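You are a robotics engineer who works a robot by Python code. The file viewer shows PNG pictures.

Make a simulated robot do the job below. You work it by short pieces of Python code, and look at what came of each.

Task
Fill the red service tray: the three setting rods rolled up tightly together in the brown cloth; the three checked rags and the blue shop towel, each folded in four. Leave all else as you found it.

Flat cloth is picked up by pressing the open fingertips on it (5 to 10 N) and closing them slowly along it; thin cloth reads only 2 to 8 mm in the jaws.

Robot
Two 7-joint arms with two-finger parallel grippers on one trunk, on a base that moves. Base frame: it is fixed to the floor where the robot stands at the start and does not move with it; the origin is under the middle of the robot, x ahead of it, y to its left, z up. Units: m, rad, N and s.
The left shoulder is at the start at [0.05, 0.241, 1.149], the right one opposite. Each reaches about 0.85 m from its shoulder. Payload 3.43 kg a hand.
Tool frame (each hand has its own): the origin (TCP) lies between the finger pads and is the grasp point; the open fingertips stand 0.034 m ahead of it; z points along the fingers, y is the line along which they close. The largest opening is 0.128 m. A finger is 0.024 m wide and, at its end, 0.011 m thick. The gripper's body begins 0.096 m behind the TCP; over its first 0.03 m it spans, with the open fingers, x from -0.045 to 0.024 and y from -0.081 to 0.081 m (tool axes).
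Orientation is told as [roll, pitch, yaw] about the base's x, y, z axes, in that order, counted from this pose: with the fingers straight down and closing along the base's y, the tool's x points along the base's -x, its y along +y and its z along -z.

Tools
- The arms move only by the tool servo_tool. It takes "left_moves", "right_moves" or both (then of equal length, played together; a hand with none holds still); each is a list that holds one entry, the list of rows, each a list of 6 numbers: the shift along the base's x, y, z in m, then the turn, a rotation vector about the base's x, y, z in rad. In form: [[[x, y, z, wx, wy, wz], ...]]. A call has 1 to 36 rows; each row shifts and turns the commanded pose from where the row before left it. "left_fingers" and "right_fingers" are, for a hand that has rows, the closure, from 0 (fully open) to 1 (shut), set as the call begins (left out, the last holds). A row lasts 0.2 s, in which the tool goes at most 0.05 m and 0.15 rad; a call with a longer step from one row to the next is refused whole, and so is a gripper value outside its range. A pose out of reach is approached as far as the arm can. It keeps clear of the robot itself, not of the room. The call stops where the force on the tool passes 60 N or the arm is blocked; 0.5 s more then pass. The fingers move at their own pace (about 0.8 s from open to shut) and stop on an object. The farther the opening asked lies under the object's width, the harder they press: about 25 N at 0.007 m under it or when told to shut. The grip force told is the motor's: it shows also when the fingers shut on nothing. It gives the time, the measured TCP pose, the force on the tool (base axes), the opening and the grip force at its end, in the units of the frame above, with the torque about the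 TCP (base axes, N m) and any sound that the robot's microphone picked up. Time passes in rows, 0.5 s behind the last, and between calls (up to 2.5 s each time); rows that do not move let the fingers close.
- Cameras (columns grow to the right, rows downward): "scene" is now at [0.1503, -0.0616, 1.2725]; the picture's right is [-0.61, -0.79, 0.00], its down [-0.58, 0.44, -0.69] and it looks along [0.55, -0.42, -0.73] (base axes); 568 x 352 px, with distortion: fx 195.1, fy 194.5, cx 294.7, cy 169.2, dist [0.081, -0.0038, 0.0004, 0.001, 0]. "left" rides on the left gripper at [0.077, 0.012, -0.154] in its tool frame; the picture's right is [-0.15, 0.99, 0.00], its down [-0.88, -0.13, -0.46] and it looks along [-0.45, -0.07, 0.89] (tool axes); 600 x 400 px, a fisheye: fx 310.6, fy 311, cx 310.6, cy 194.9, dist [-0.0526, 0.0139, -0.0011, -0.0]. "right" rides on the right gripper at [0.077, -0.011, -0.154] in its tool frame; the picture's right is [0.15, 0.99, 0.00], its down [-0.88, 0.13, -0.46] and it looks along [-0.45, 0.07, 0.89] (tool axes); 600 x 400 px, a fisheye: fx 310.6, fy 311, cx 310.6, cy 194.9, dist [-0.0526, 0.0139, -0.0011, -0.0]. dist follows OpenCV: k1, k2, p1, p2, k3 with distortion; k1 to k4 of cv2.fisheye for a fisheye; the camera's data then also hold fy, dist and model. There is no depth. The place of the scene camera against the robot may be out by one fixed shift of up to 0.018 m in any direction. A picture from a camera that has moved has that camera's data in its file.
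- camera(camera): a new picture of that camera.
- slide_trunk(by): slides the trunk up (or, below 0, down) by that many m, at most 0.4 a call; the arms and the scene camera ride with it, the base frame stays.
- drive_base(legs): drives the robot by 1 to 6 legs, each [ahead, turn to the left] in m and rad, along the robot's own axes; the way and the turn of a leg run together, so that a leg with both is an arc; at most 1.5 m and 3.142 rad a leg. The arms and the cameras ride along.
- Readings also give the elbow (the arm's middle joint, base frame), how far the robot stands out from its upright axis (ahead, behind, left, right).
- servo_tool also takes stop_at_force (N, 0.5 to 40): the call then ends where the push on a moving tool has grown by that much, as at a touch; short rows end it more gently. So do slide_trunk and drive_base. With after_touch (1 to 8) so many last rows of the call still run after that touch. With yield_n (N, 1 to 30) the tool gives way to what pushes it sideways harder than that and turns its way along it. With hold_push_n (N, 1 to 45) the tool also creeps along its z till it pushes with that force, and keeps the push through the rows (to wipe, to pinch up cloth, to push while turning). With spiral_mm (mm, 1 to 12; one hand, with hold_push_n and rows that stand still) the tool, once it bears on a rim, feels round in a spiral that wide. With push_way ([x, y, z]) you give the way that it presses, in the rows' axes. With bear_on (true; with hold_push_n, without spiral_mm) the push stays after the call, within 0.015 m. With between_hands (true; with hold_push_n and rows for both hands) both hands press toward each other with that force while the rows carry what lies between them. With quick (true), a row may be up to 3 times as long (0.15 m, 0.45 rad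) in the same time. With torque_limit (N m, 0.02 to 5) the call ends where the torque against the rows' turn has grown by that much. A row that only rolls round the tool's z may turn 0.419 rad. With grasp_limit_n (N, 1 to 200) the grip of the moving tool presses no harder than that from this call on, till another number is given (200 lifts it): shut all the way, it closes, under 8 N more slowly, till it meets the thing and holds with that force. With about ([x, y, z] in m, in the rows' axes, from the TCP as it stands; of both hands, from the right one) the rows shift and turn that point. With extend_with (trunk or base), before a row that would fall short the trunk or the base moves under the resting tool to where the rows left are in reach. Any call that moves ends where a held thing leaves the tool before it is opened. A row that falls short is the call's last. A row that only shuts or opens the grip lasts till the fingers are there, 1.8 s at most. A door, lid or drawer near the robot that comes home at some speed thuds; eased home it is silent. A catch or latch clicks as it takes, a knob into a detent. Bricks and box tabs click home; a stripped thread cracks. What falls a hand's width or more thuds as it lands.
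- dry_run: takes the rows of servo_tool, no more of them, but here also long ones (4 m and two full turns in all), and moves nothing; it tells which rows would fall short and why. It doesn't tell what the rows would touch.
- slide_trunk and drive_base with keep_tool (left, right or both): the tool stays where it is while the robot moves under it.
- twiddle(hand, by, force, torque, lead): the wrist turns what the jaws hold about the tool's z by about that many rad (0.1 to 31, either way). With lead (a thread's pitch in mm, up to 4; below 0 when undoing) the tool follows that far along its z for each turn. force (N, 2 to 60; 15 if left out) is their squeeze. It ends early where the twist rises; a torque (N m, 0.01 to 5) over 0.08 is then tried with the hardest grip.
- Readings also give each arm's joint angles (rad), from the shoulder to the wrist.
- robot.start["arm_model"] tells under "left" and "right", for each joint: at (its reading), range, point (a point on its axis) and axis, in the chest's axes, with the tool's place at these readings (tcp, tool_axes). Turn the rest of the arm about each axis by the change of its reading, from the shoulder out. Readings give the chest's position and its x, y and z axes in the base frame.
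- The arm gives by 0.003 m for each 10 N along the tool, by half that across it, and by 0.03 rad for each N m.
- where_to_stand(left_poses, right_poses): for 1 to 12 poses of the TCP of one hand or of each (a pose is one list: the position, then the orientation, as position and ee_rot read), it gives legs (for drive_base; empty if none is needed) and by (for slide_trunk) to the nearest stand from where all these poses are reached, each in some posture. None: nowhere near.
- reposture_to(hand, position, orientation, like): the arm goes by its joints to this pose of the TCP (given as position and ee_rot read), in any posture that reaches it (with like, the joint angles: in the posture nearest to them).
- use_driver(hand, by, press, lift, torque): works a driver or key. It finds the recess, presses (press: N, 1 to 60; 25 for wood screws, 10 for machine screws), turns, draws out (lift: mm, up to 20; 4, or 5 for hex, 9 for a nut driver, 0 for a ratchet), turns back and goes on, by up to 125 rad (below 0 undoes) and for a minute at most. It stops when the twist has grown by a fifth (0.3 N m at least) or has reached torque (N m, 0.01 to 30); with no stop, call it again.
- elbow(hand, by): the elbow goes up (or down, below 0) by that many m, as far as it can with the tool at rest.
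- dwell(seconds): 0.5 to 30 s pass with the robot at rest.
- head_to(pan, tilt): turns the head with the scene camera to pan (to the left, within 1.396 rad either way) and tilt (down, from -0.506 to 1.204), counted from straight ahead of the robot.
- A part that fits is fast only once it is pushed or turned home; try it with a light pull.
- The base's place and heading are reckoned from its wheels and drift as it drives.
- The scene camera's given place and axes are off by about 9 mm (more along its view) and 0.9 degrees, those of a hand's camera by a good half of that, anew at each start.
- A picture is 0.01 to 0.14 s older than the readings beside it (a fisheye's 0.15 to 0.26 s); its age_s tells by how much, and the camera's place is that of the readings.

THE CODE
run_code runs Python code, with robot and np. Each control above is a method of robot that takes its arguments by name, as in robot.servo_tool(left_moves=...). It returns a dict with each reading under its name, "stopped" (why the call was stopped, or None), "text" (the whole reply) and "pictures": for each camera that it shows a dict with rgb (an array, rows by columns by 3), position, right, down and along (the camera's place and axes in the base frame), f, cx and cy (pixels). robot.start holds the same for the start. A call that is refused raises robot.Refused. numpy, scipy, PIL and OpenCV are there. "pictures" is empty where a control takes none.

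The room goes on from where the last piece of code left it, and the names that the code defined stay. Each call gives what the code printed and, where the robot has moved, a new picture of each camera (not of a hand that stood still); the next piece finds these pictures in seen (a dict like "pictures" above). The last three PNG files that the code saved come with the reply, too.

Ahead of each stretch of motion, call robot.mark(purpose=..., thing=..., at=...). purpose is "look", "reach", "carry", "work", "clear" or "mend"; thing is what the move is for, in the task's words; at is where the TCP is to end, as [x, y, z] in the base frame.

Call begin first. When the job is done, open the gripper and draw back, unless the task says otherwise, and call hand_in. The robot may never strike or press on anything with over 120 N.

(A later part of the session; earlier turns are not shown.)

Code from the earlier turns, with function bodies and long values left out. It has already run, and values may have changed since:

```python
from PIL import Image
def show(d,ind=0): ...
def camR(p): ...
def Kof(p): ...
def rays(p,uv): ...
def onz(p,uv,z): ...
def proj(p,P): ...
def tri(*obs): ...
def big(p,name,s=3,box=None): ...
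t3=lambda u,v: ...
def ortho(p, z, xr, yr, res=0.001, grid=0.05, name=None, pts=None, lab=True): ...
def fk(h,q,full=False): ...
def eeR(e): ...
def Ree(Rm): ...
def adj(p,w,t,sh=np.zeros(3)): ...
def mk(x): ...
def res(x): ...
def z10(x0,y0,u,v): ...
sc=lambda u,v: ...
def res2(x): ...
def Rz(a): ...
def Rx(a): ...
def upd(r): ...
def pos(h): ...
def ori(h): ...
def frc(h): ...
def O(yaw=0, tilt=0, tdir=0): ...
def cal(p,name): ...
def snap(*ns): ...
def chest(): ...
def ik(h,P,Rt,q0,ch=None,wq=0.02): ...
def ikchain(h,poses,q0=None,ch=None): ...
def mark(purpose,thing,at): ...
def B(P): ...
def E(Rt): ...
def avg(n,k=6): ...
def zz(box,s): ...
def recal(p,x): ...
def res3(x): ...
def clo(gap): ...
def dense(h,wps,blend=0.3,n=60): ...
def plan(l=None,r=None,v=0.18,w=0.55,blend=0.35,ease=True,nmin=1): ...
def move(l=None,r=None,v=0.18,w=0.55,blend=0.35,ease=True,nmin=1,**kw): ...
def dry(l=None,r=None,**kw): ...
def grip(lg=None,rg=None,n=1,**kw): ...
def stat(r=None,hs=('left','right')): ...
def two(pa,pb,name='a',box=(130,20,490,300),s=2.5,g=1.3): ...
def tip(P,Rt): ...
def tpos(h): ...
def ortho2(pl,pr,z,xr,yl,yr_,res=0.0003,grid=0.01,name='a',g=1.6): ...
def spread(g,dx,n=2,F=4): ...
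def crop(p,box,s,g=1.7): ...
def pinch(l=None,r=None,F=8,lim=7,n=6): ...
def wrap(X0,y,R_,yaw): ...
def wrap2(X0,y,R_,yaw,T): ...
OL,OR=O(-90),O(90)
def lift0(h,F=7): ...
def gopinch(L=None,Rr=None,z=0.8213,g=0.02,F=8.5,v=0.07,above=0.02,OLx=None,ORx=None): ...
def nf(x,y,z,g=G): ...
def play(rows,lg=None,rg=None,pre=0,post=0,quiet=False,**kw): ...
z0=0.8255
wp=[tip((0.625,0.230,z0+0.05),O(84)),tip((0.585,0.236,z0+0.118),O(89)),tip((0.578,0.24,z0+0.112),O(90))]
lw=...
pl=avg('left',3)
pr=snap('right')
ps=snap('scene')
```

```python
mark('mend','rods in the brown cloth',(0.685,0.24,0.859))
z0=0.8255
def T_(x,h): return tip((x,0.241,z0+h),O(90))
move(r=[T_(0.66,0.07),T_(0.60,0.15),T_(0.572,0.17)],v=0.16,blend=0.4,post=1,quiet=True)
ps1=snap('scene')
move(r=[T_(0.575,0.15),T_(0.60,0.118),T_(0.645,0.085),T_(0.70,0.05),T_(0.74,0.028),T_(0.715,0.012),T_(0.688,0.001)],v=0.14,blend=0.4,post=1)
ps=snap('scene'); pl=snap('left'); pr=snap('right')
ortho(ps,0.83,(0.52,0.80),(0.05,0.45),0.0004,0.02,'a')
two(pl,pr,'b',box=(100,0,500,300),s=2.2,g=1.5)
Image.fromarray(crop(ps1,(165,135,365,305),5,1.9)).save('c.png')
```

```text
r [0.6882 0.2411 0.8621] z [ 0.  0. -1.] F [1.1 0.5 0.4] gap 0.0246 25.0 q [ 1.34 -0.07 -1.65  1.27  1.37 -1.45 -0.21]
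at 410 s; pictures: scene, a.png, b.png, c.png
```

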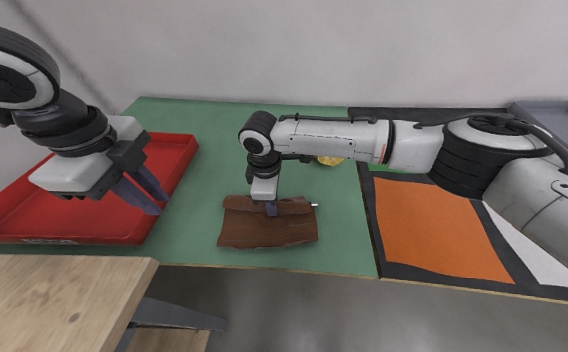

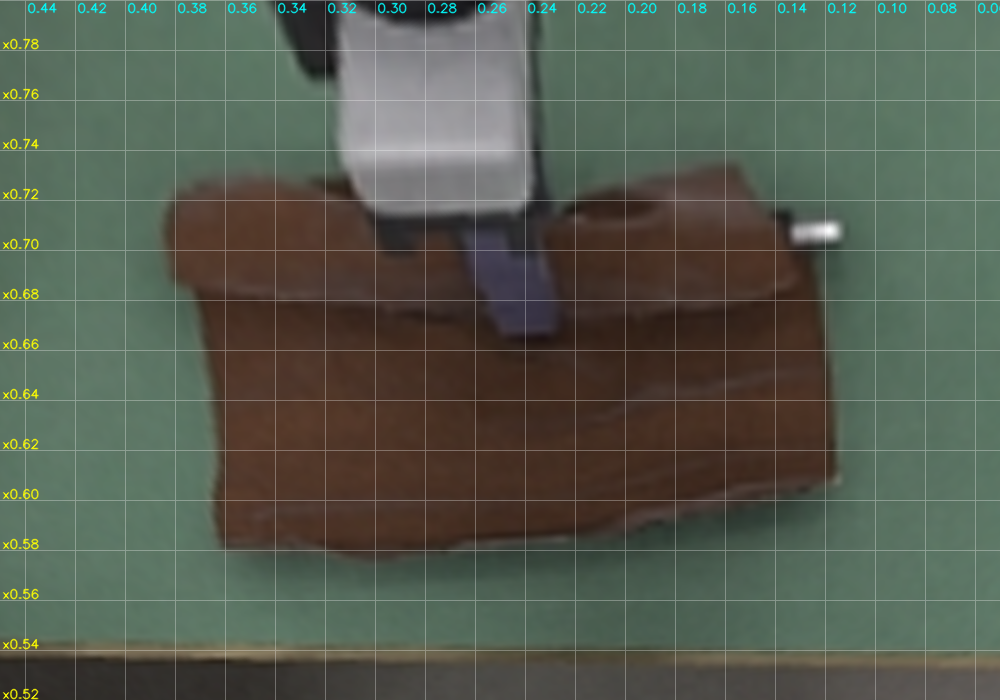

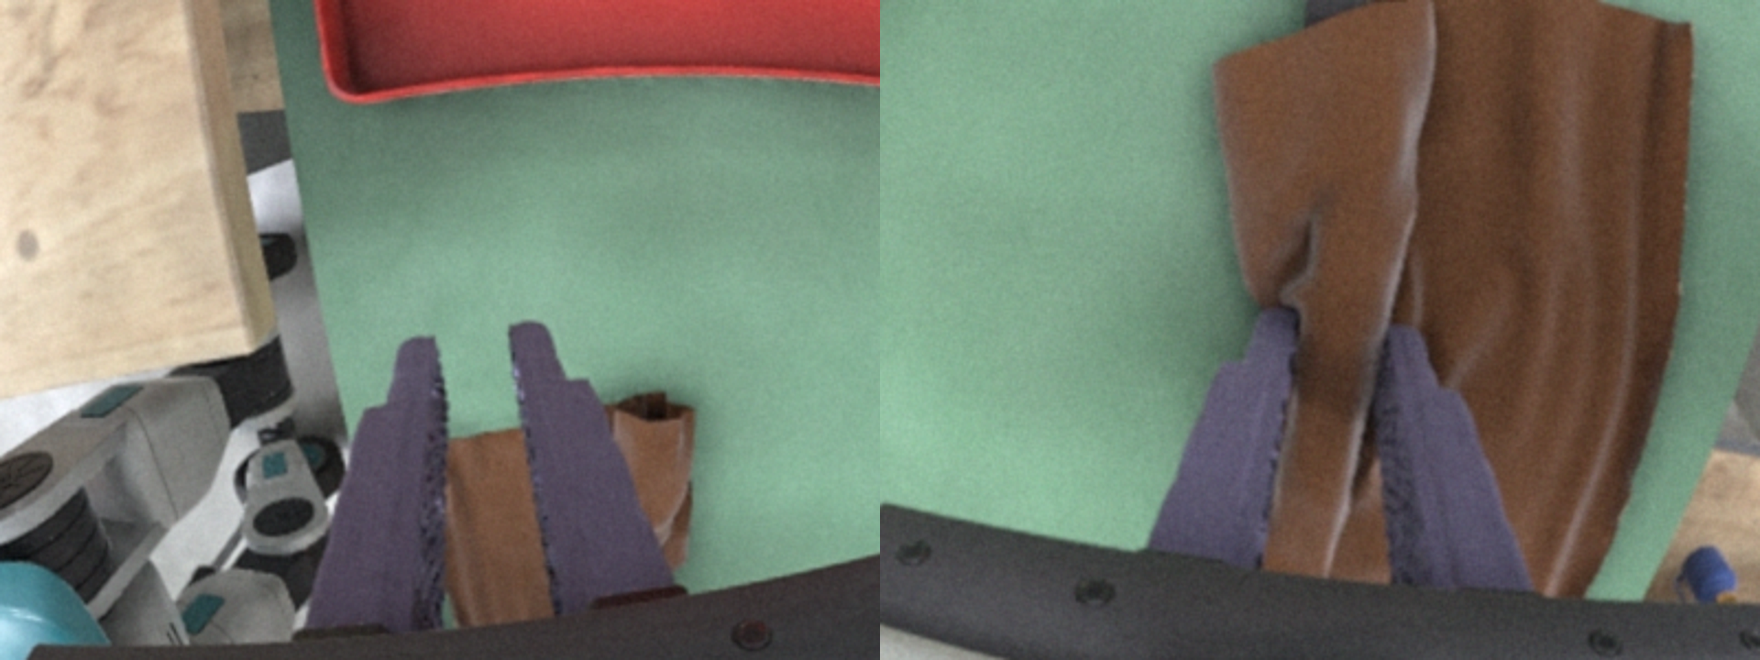

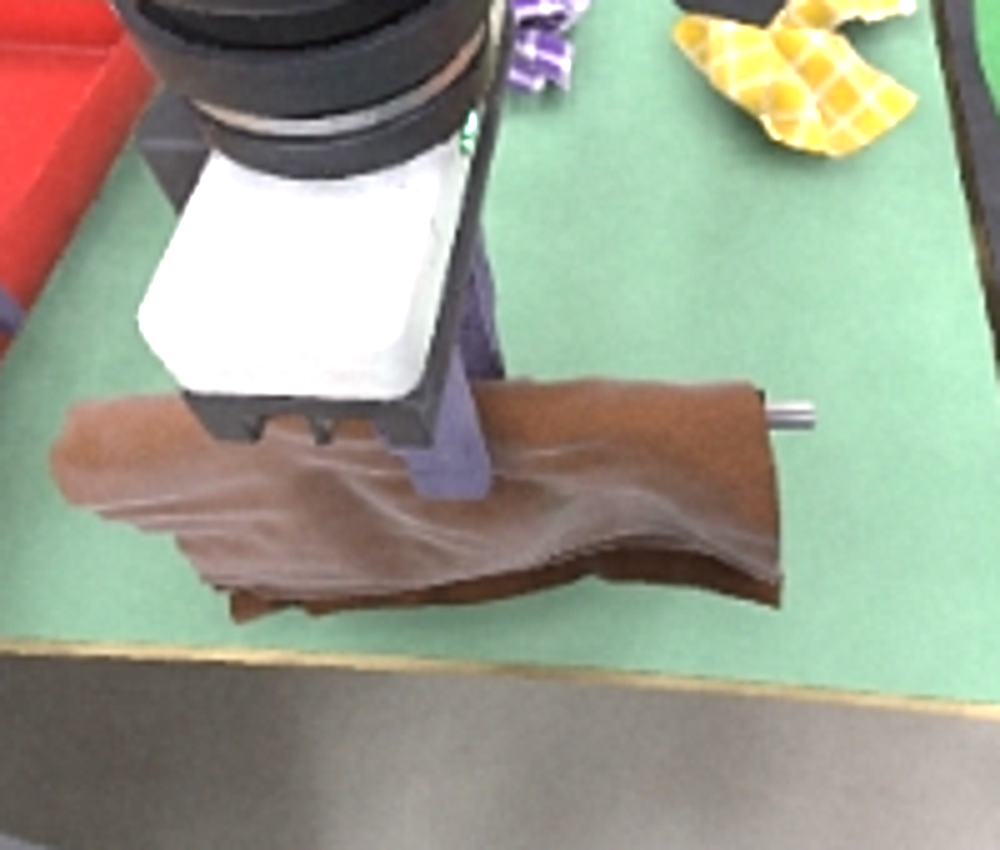

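```python
mark('mend','brown cloth',(0.612,0.165,0.855))
grip(rg=0.04,n=2,quiet=True)
move(l=[tip((0.605,0.41,0.91),O(-90)),tip((0.597,0.35,0.88),O(-90)),tip((0.595,0.328,0.855),O(-90))],r=[tip((0.688,0.241,0.878),O(90)),tip((0.635,0.19,0.885),O(90)),tip((0.612,0.168,0.855),O(90))],v=0.14,blend=0.35,quiet=True)
pl=avg('left',2); pr=avg('right',2)
ortho2(pl,pr,0.823,(0.56,0.76),(0.27,0.41),(0.09,0.23),0.00025,0.01,'a')
```

```text
at 413 s; pictures: scene, right, left, a.png
```

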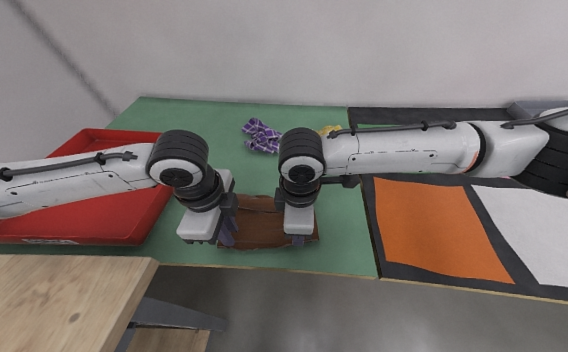

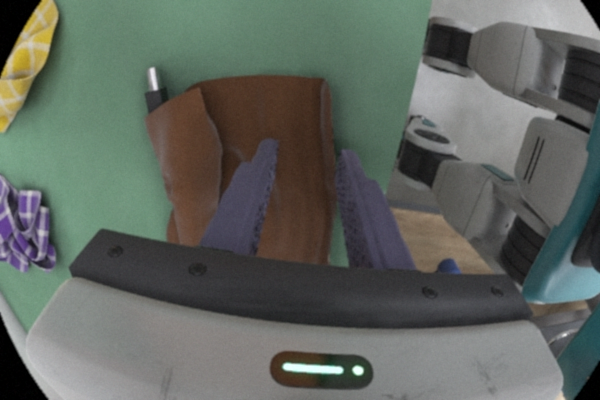

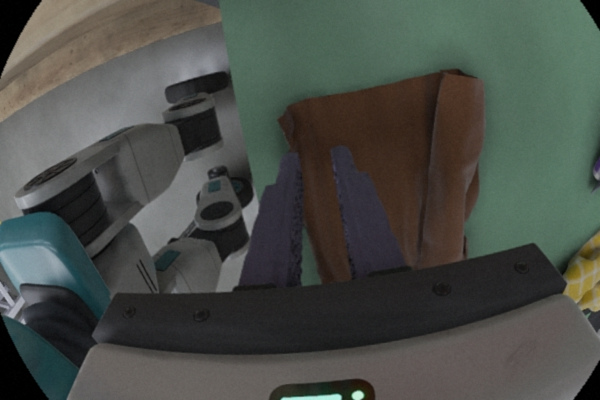

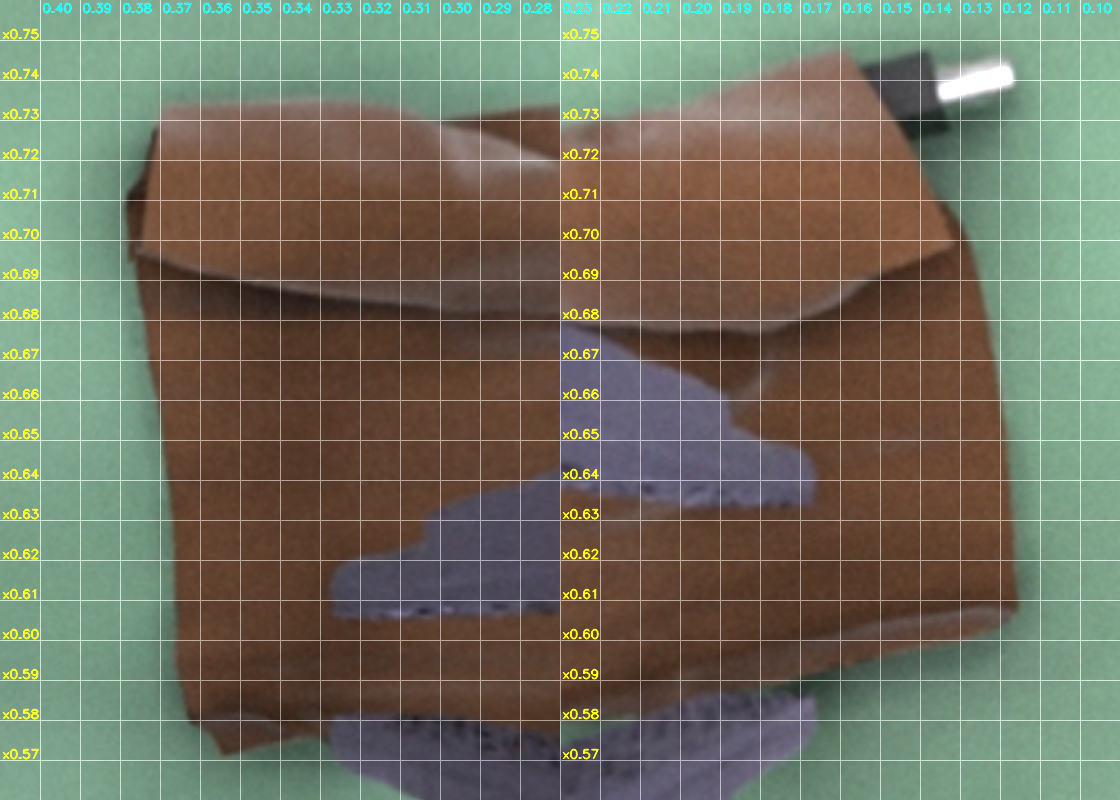

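```python
mark('mend','brown cloth',(0.607,0.17,0.855))
gopinch((0.590,0.325),(0.607,0.17))
```

```text
l [0.5892 0.3246 0.8555] z [-0. -0. -1.] F [-1.1 -0.3  8.4] gap 0.0021 4.4 q [ 1.    0.84 -1.38  2.2   1.13 -1.59 -0.24]
  r [0.6068 0.1709 0.8551] z [-0.  0. -1.] F [-1.2  0.   8.6] gap 0.0021 9.4 q [ 1.32  0.19 -1.7   1.78  1.3  -1.45  0.05]
at 418 s; pictures: scene, right, left
```

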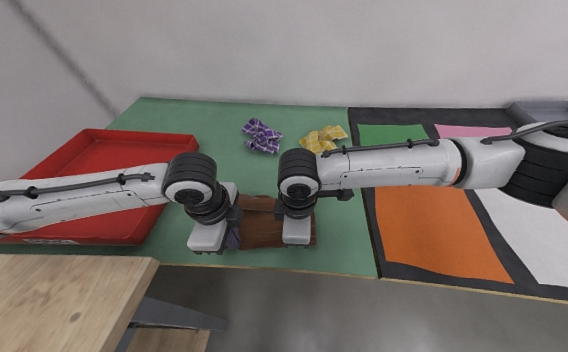

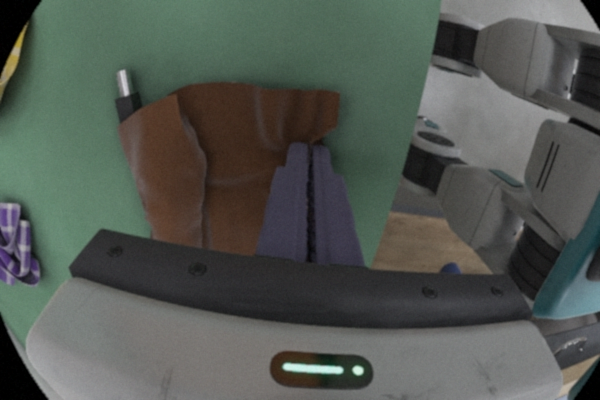

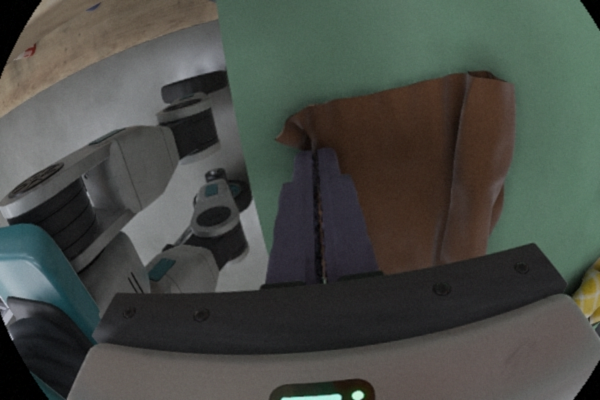

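```python
zc=0.8213
def two_(pts,yl,yr,dl=0,dr=0):
    return ([tip((x+dl,yl,zc+h),O(-90,t,0)) for x,h,t in pts],[tip((x+dr,yr,zc+h),O(90,t,0)) for x,h,t in pts])
l,r=two_([(0.62,0.045,0),(0.67,0.10,4),(0.73,0.125,10),(0.79,0.105,16),(0.835,0.07,22)],0.328,0.174)
l[0]=tip((0.61,0.326,zc+0.045),O(-90)); 
dry(l,r)
mark('mend','brown cloth',(0.82,0.174,0.925))
move(l=l,r=r,v=0.12,blend=0.45,lg=0,rg=0,grasp_limit_n=12)
ps=avg('scene',3)
ortho(ps,0.83,(0.60,0.92),(0.05,0.45),0.0004,0.02,'a')
```

```text
DRY every row is in reach
  l [0.8233 0.3279 0.922 ] z [ 0.37  0.   -0.93] F [ 0.2 -0.4  1.6] gap 0.0018 12.2 q [ 1.21  0.65 -1.29  1.68  0.97 -1.44 -0.58]
  r [0.8234 0.1733 0.9213] z [ 0.37 -0.01 -0.93] F [-0.5  1.3  0.4] gap 0.0018 12.3 q [ 1.48  0.1  -1.66  1.32  1.13 -1.34 -0.28]
at 422 s; pictures: scene, right, left, a.png
```

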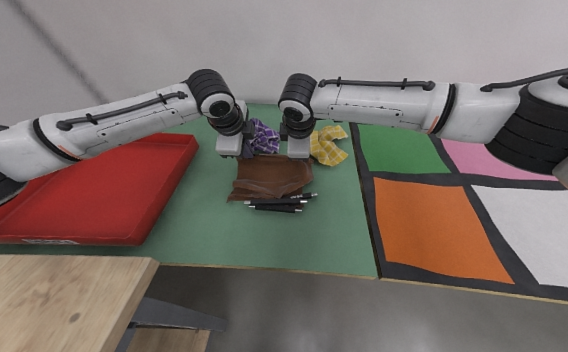

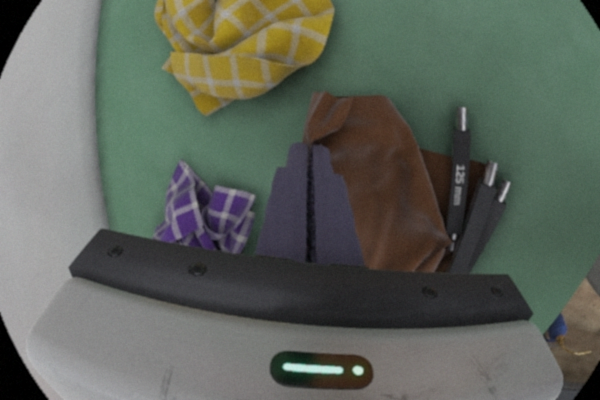

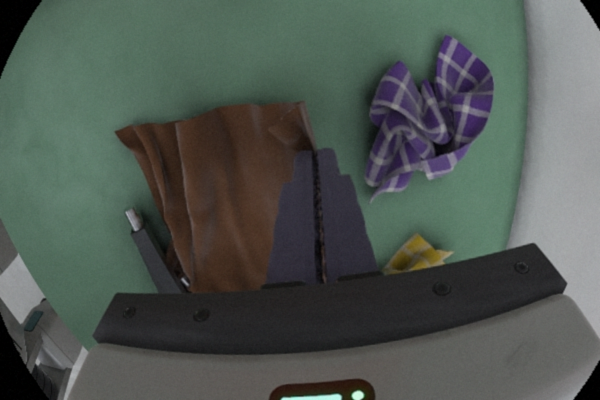

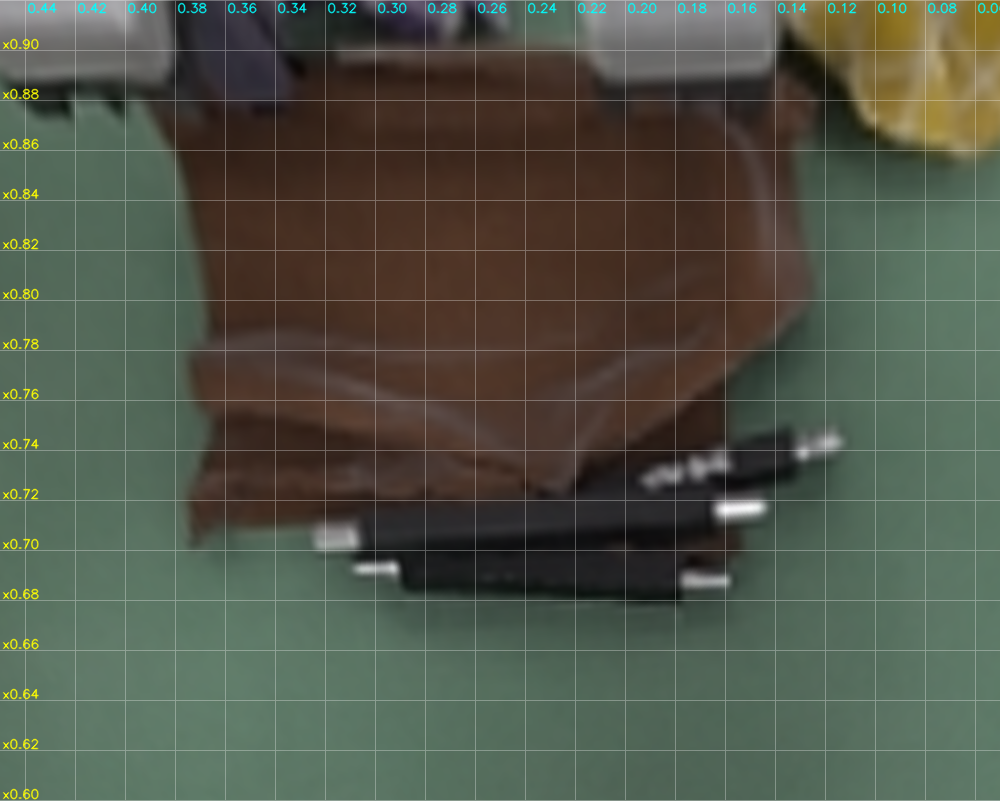

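```python
ps=avg('scene',8); pl=avg('left',6); pr=avg('right',6)
Image.fromarray(crop(ps,(215,145,335,225),11,2.0)).save('a.png')
Image.fromarray(crop(pr,(330,80,540,290),5,2.0)).save('b.png')
Image.fromarray(crop(pl,(100,90,320,300),5,2.0)).save('c.png')
```

```text
at 422 s; pictures: a.png, b.png, c.png
```

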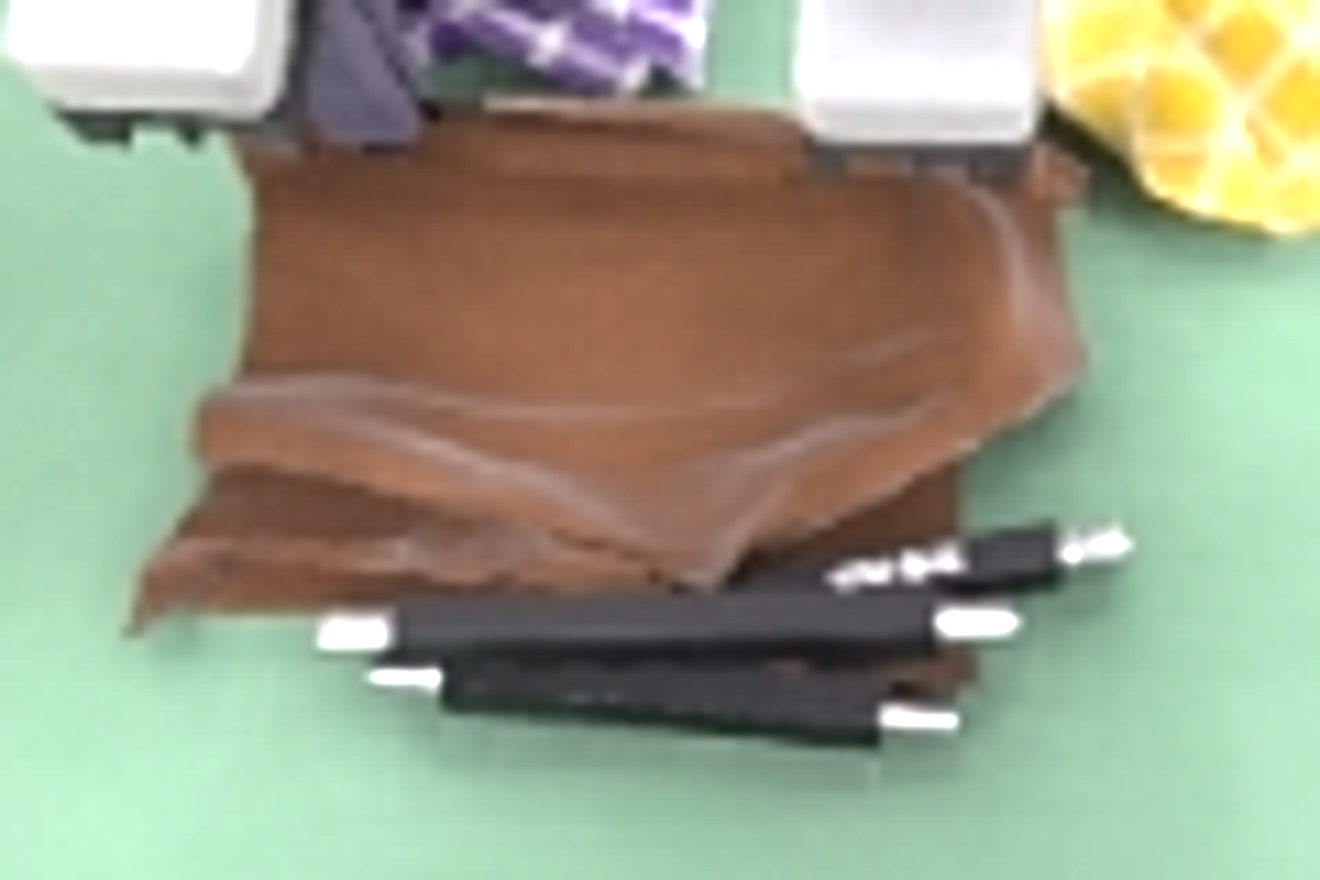

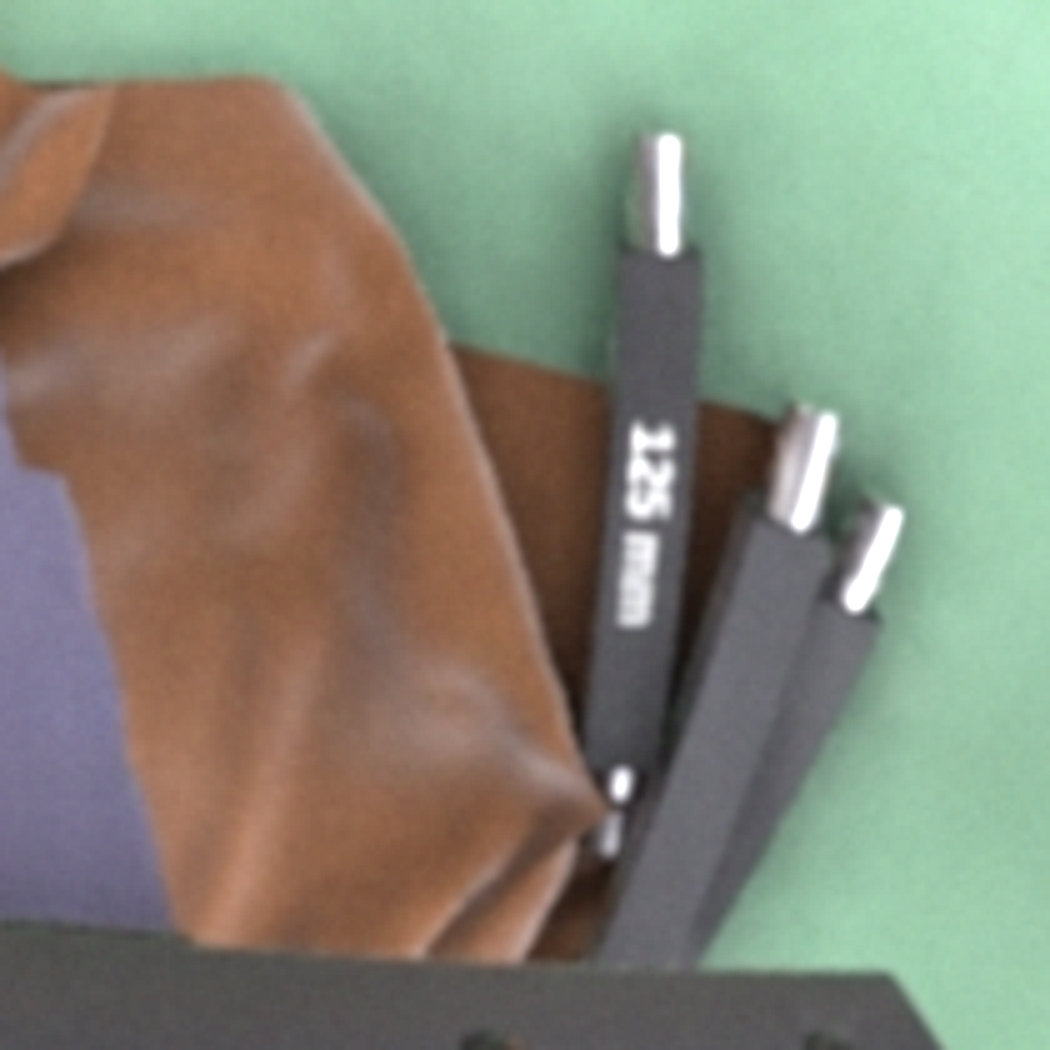

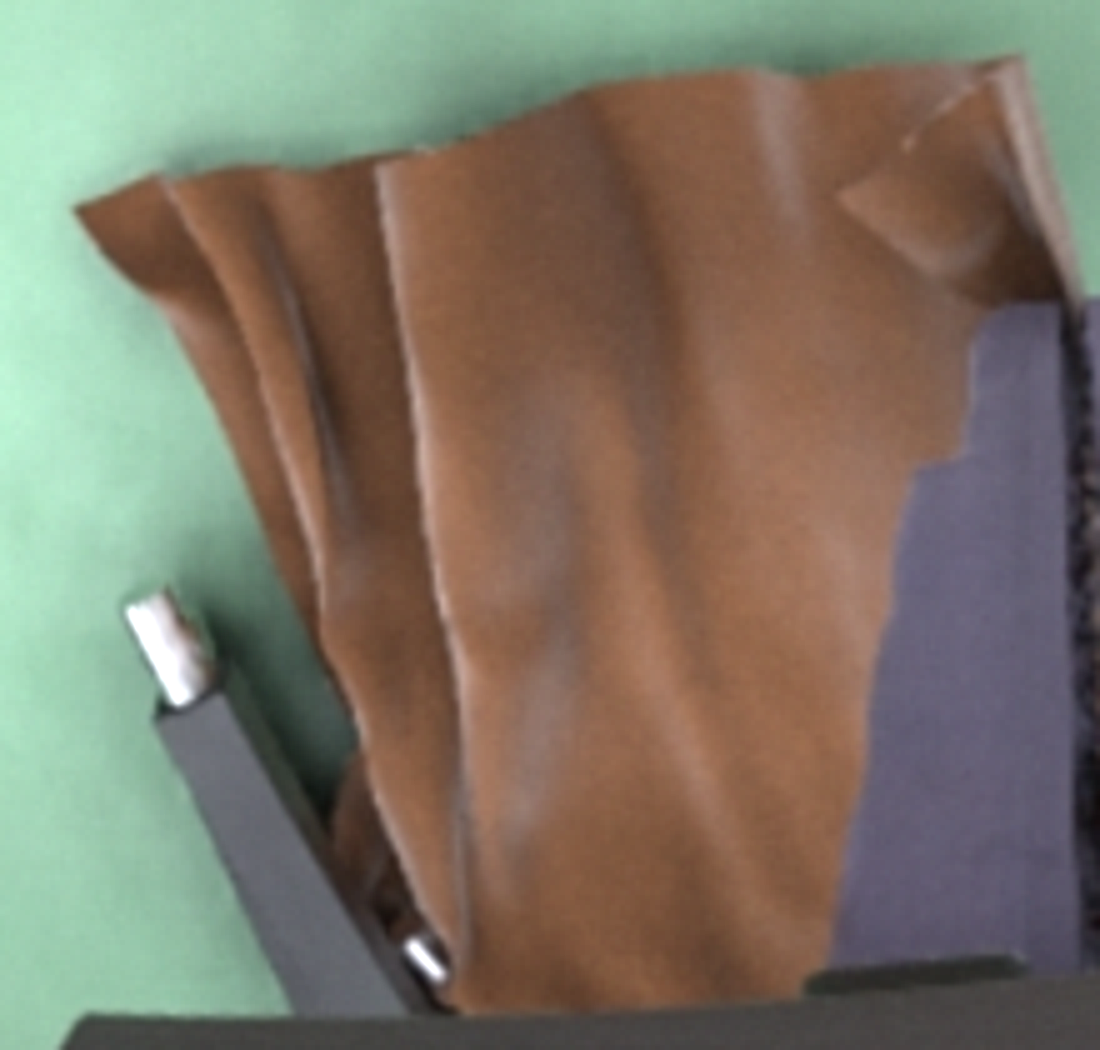

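```python
def uvc(x,y,box,s): return ((x+0.5)/s-0.5+box[0],(y+0.5)/s-0.5+box[1])
S=lambda x,y:uvc(x,y,(215,145),11); Rc=lambda x,y:uvc(x,y,(330,80),5); Lc=lambda x,y:uvc(x,y,(100,90),5)
print('125 R',tri((ps,S(1130,543)),(pr,Rc(655,135))))
print('175 R',tri((ps,S(1020,622)),(pr,Rc(815,410))))
print('150 R',tri((ps,S(958,720)),(pr,Rc(880,505))))
print('175 L',tri((ps,S(318,633)),(pl,Lc(145,595))))
print('150 L',onz(ps,[S(368,678)],0.8275))
print('125 L',tri((pr,Rc(605,855)),(pl,Lc(410,940))))
l,r=two_([(0.885,0.09,28),(0.925,0.075,33),(0.945,0.05,36)],0.333,0.179)
dry(l,r)
```

```text
125 R (array([0.743 , 0.1157, 0.8316]), [0.0023, 0.0023])
175 R (array([0.7092, 0.1455, 0.8451]), [0.0024, 0.0024])
150 R (array([0.6886, 0.1599, 0.8302]), [0.0021, 0.0021])
175 L (array([0.6966, 0.3205, 0.8433]), [0.0001, 0.0001])
150 L [[0.6933 0.3099 0.8275]]
125 L (array([0.7114, 0.237 , 0.8323]), [0.0006, 0.0006])
DRY every row is in reach
at 422 s; pictures: scene
```

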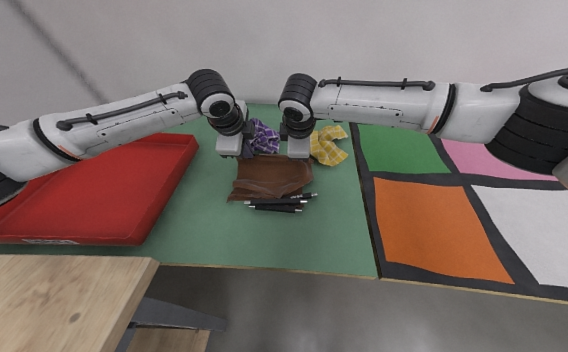

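```python
mark('mend','brown cloth',(0.915,0.179,0.90))
l,r=two_([(0.88,0.085,27),(0.915,0.072,31),(0.935,0.05,33)],0.335,0.179)
move(l=l,r=r,v=0.09,blend=0.45)
ps=avg('scene',3); pl=snap('left'); pr=snap('right')
ortho(ps,0.83,(0.64,1.0),(0.05,0.45),0.0004,0.02,'a')
two(pl,pr,'b',box=(50,0,550,300),s=1.8,g=1.5)
```

```text
l [0.9164 0.3354 0.9003] z [ 0.55 -0.01 -0.84] F [-0.1 -3.3  1.8] gap 0.0018 11.8 q [ 1.17  0.55 -1.3   1.39  0.8  -1.17 -0.68]
  r [0.9165 0.1787 0.9   ] z [ 0.55  0.01 -0.84] F [-1.4  2.9 -0.1] gap 0.0018 12.7 q [ 1.42 -0.03 -1.72  0.96  0.99 -1.09 -0.39]
at 424 s; pictures: scene, right, left, a.png, b.png
```

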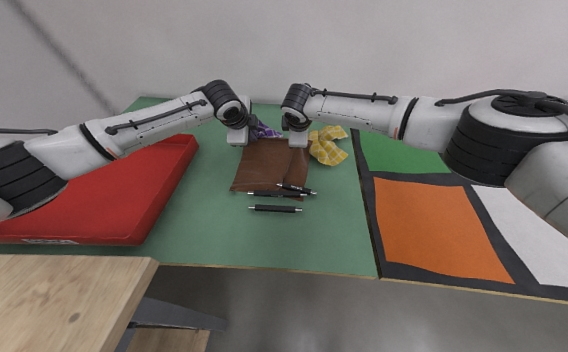

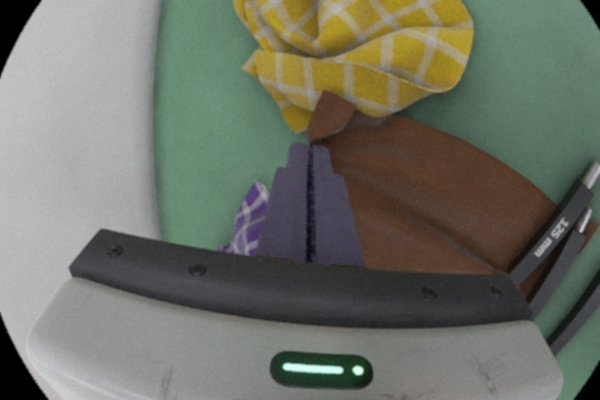

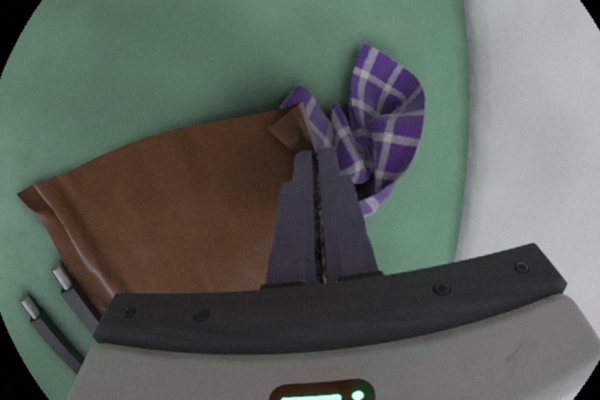

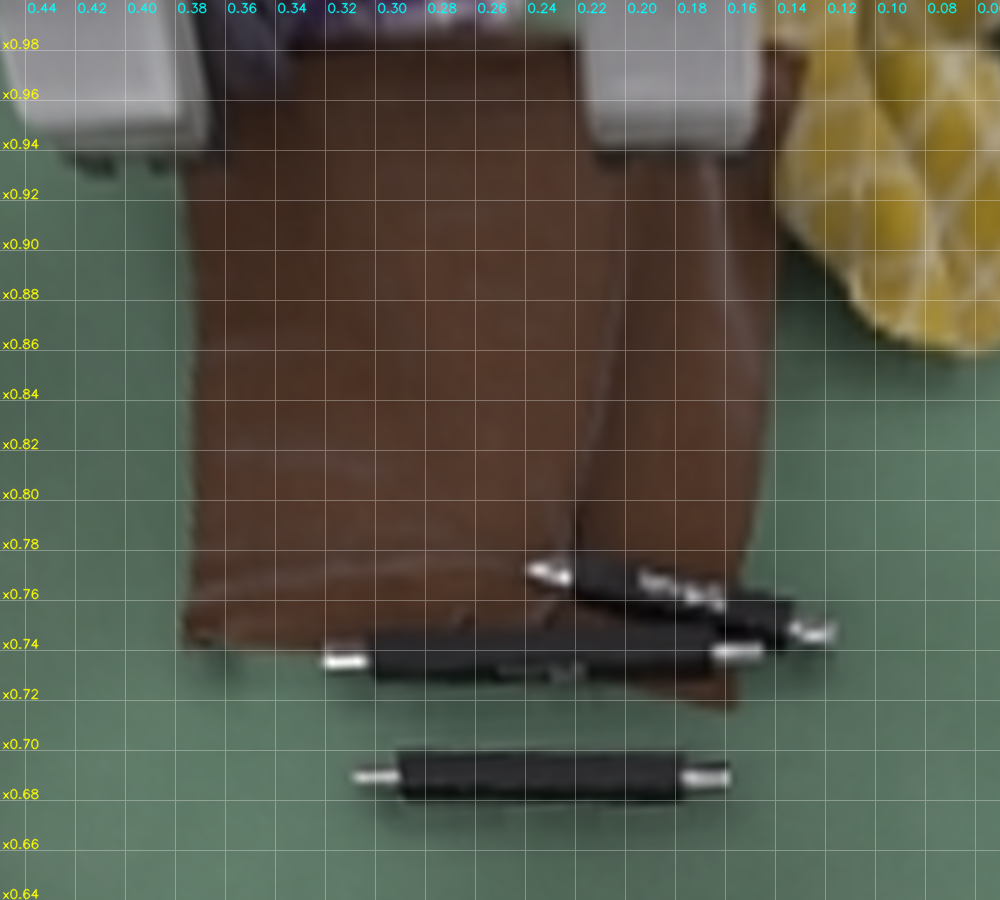

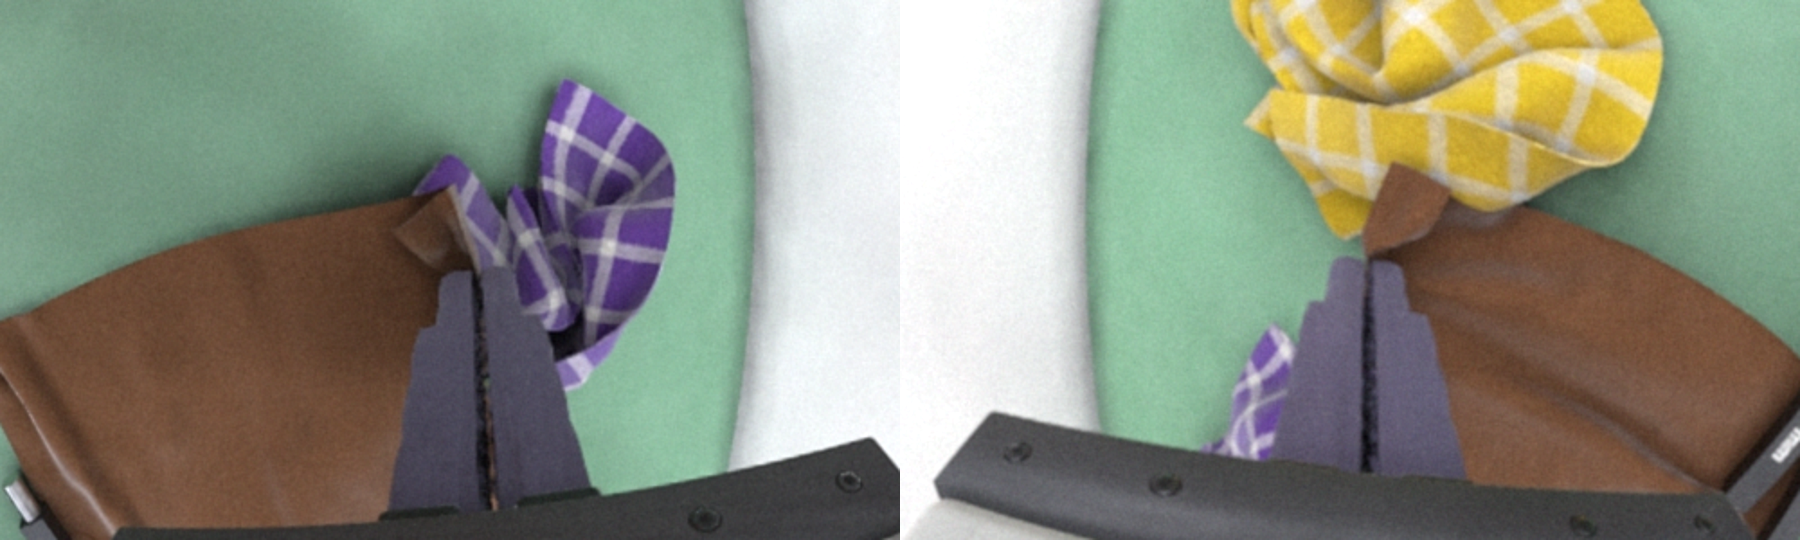

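```python
mark('mend','setting rods',(0.737,0.245,0.90))
l,r=two_([(0.938,0.038,33)],0.335,0.179)
move(l=l,r=r,v=0.06,ease=False,quiet=True)
grip(lg=0.026,rg=0.026,n=2,quiet=True)
move(l=[tip((0.93,0.335,zc+0.085),O(-90,28,0)),tip((0.80,0.29,zc+0.10),O(-90,10,0)),tip((0.745,0.255,zc+0.06),O(-90))],
     r=[tip((0.93,0.175,zc+0.085),O(90,28,0)),tip((0.82,0.10,zc+0.11),O(90,10,0)),tip((0.745,0.075,zc+0.09),O(90))],v=0.17,blend=0.4,post=1)
ps=avg('scene',4); pl=avg('left',3); pr=avg('right',3)
ortho(ps,0.83,(0.64,1.0),(0.05,0.45),0.0004,0.02,'a')
two(pl,pr,'b',box=(50,0,550,300),s=1.8,g=1.5)
```

```text
l [0.745  0.255  0.9148] z [ 0.  0. -1.] F [ 0.9 -0.7  1. ] gap 0.026 0.1 q [ 1.22  0.43 -1.28  1.56  1.25 -1.7  -0.51]
  r [0.7454 0.0752 0.9455] z [-0. -0. -1.] F [0.4 0.8 0.3] gap 0.026 0.0 q [ 1.48  0.39 -1.54  1.52  1.49 -1.56 -0.44]
at 428 s; pictures: scene, right, left, a.png, b.png
```

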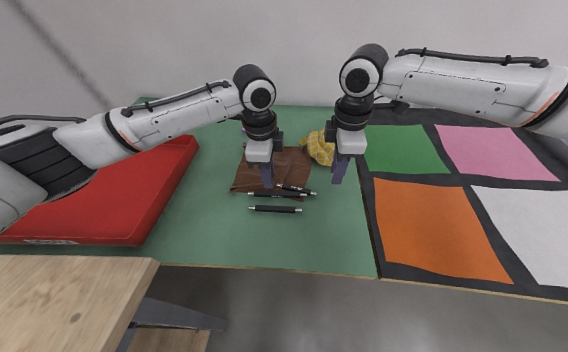

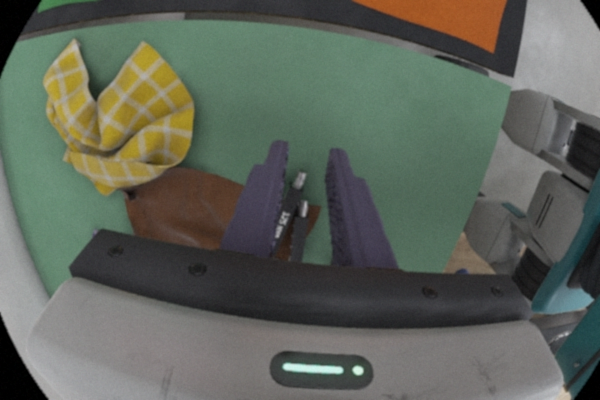

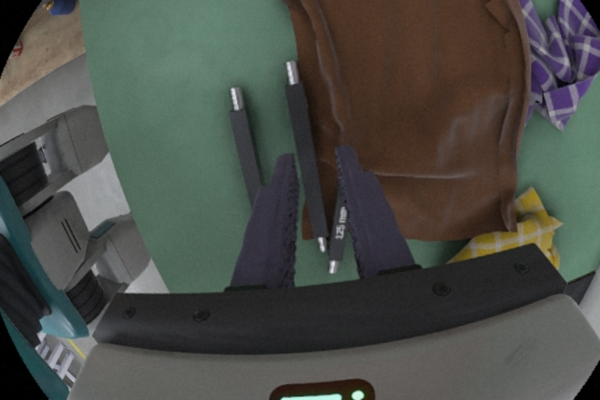

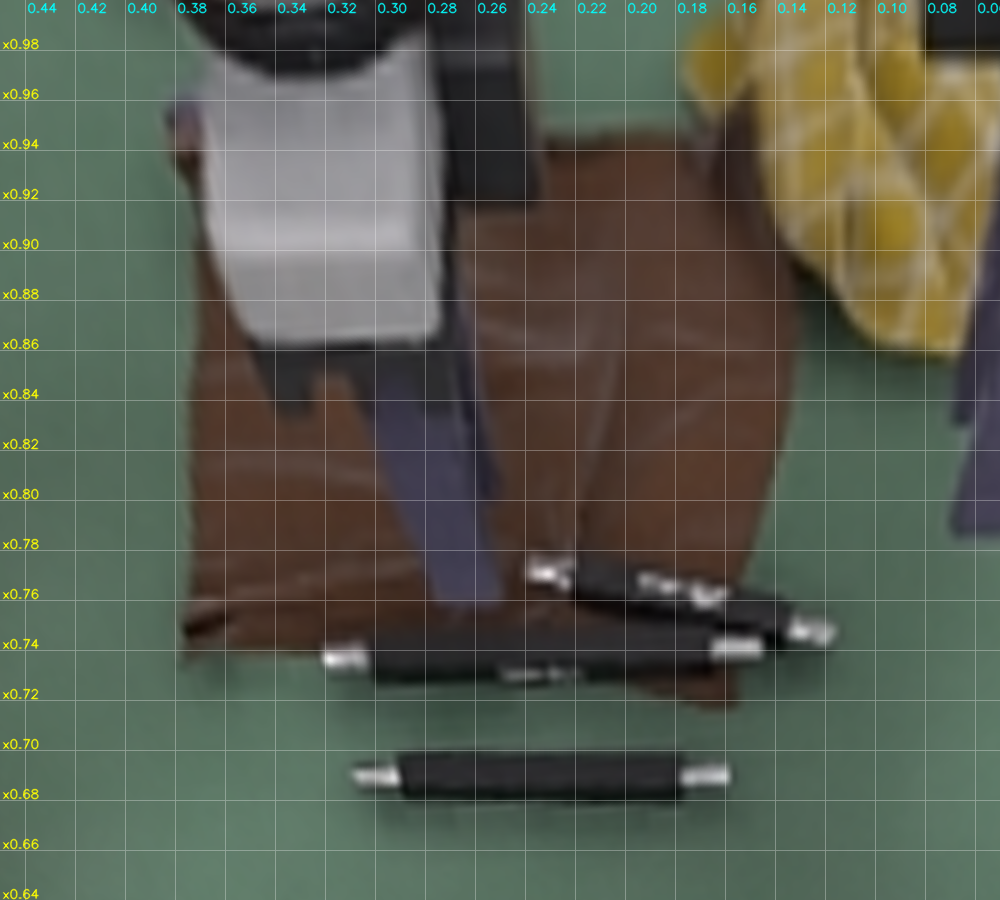

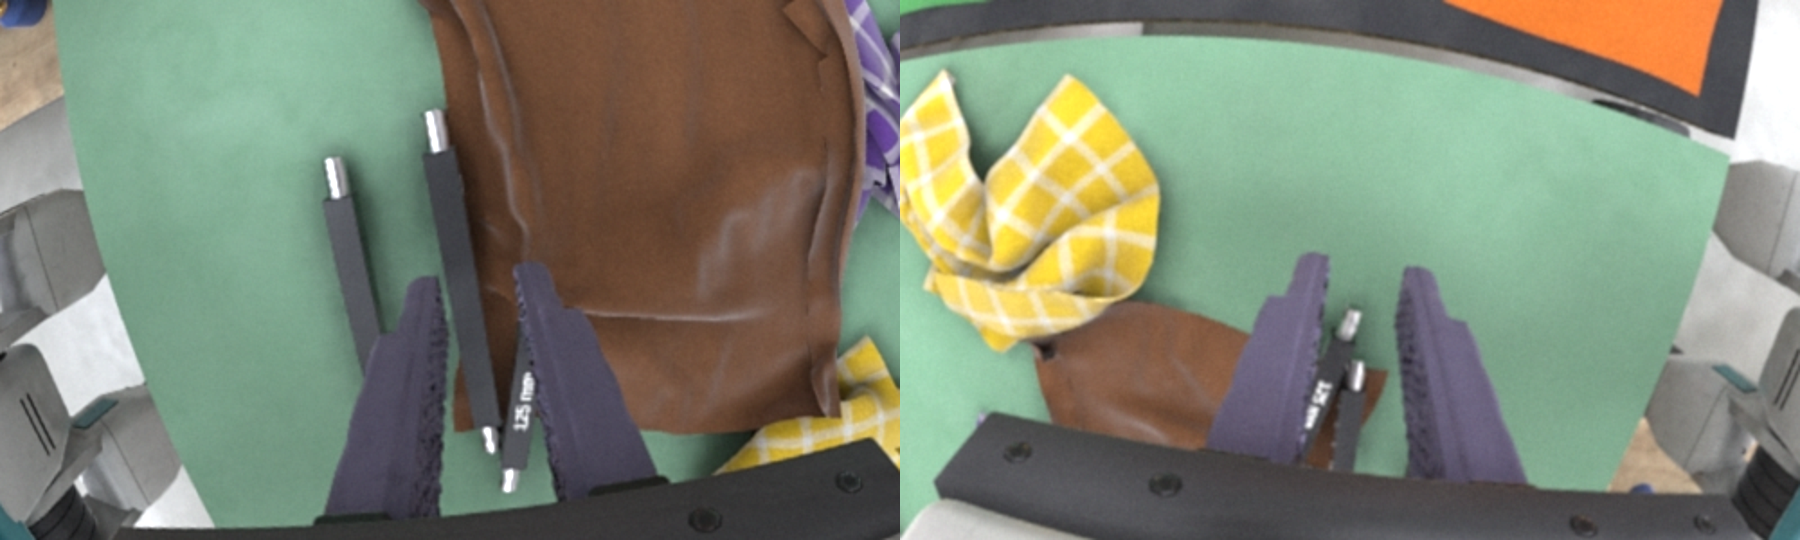

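```python
a=ortho(pl,0.834,(0.66,0.86),(0.09,0.36),0.00025,0.01)
Image.fromarray(np.clip(a*1.7,0,255).astype(np.uint8)).save('a.png')
```

```text
at 428 s; pictures: a.png
```

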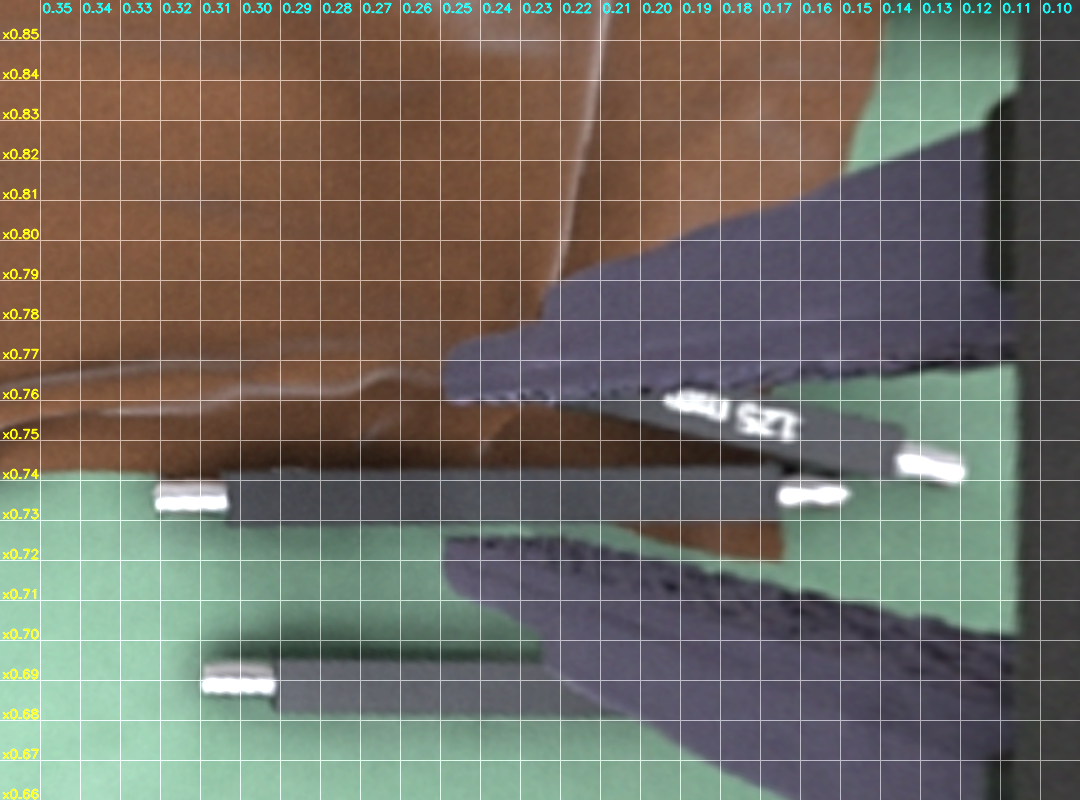

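```python
mark('mend','setting rods',(0.712,0.24,0.86))
move(l=[tip((0.714,0.241,0.862),OL),tip((0.712,0.24,0.8262),OL)],v=0.08,blend=0.3,lg=0.072)
grip(lg=0,n=6,grasp_limit_n=7)
grip(lg=0,n=1,grasp_limit_n=16)
pl=snap('left'); Image.fromarray(crop(pl,(170,0,450,300),3.5,1.7)).save('a.png')
```

```text
l [0.712  0.24   0.8602] z [ 0.  0. -1.] F [-0.6 -2.   1.6] gap 0.0715 0.0 q [ 1.12  0.43 -1.34  1.63  1.16 -1.63 -0.42]
  l [0.7124 0.2401 0.8602] z [ 0. -0. -1.] F [ 0.7  0.1 -0.3] gap 0.0276 7.5 q [ 1.11  0.43 -1.33  1.63  1.16 -1.62 -0.42]
  l [0.7124 0.2401 0.8602] z [ 0. -0. -1.] F [ 0.6  0.5 -0.2] gap 0.0276 14.7 q [ 1.11  0.43 -1.33  1.63  1.16 -1.62 -0.42]
at 437 s; pictures: scene, left, a.png
```

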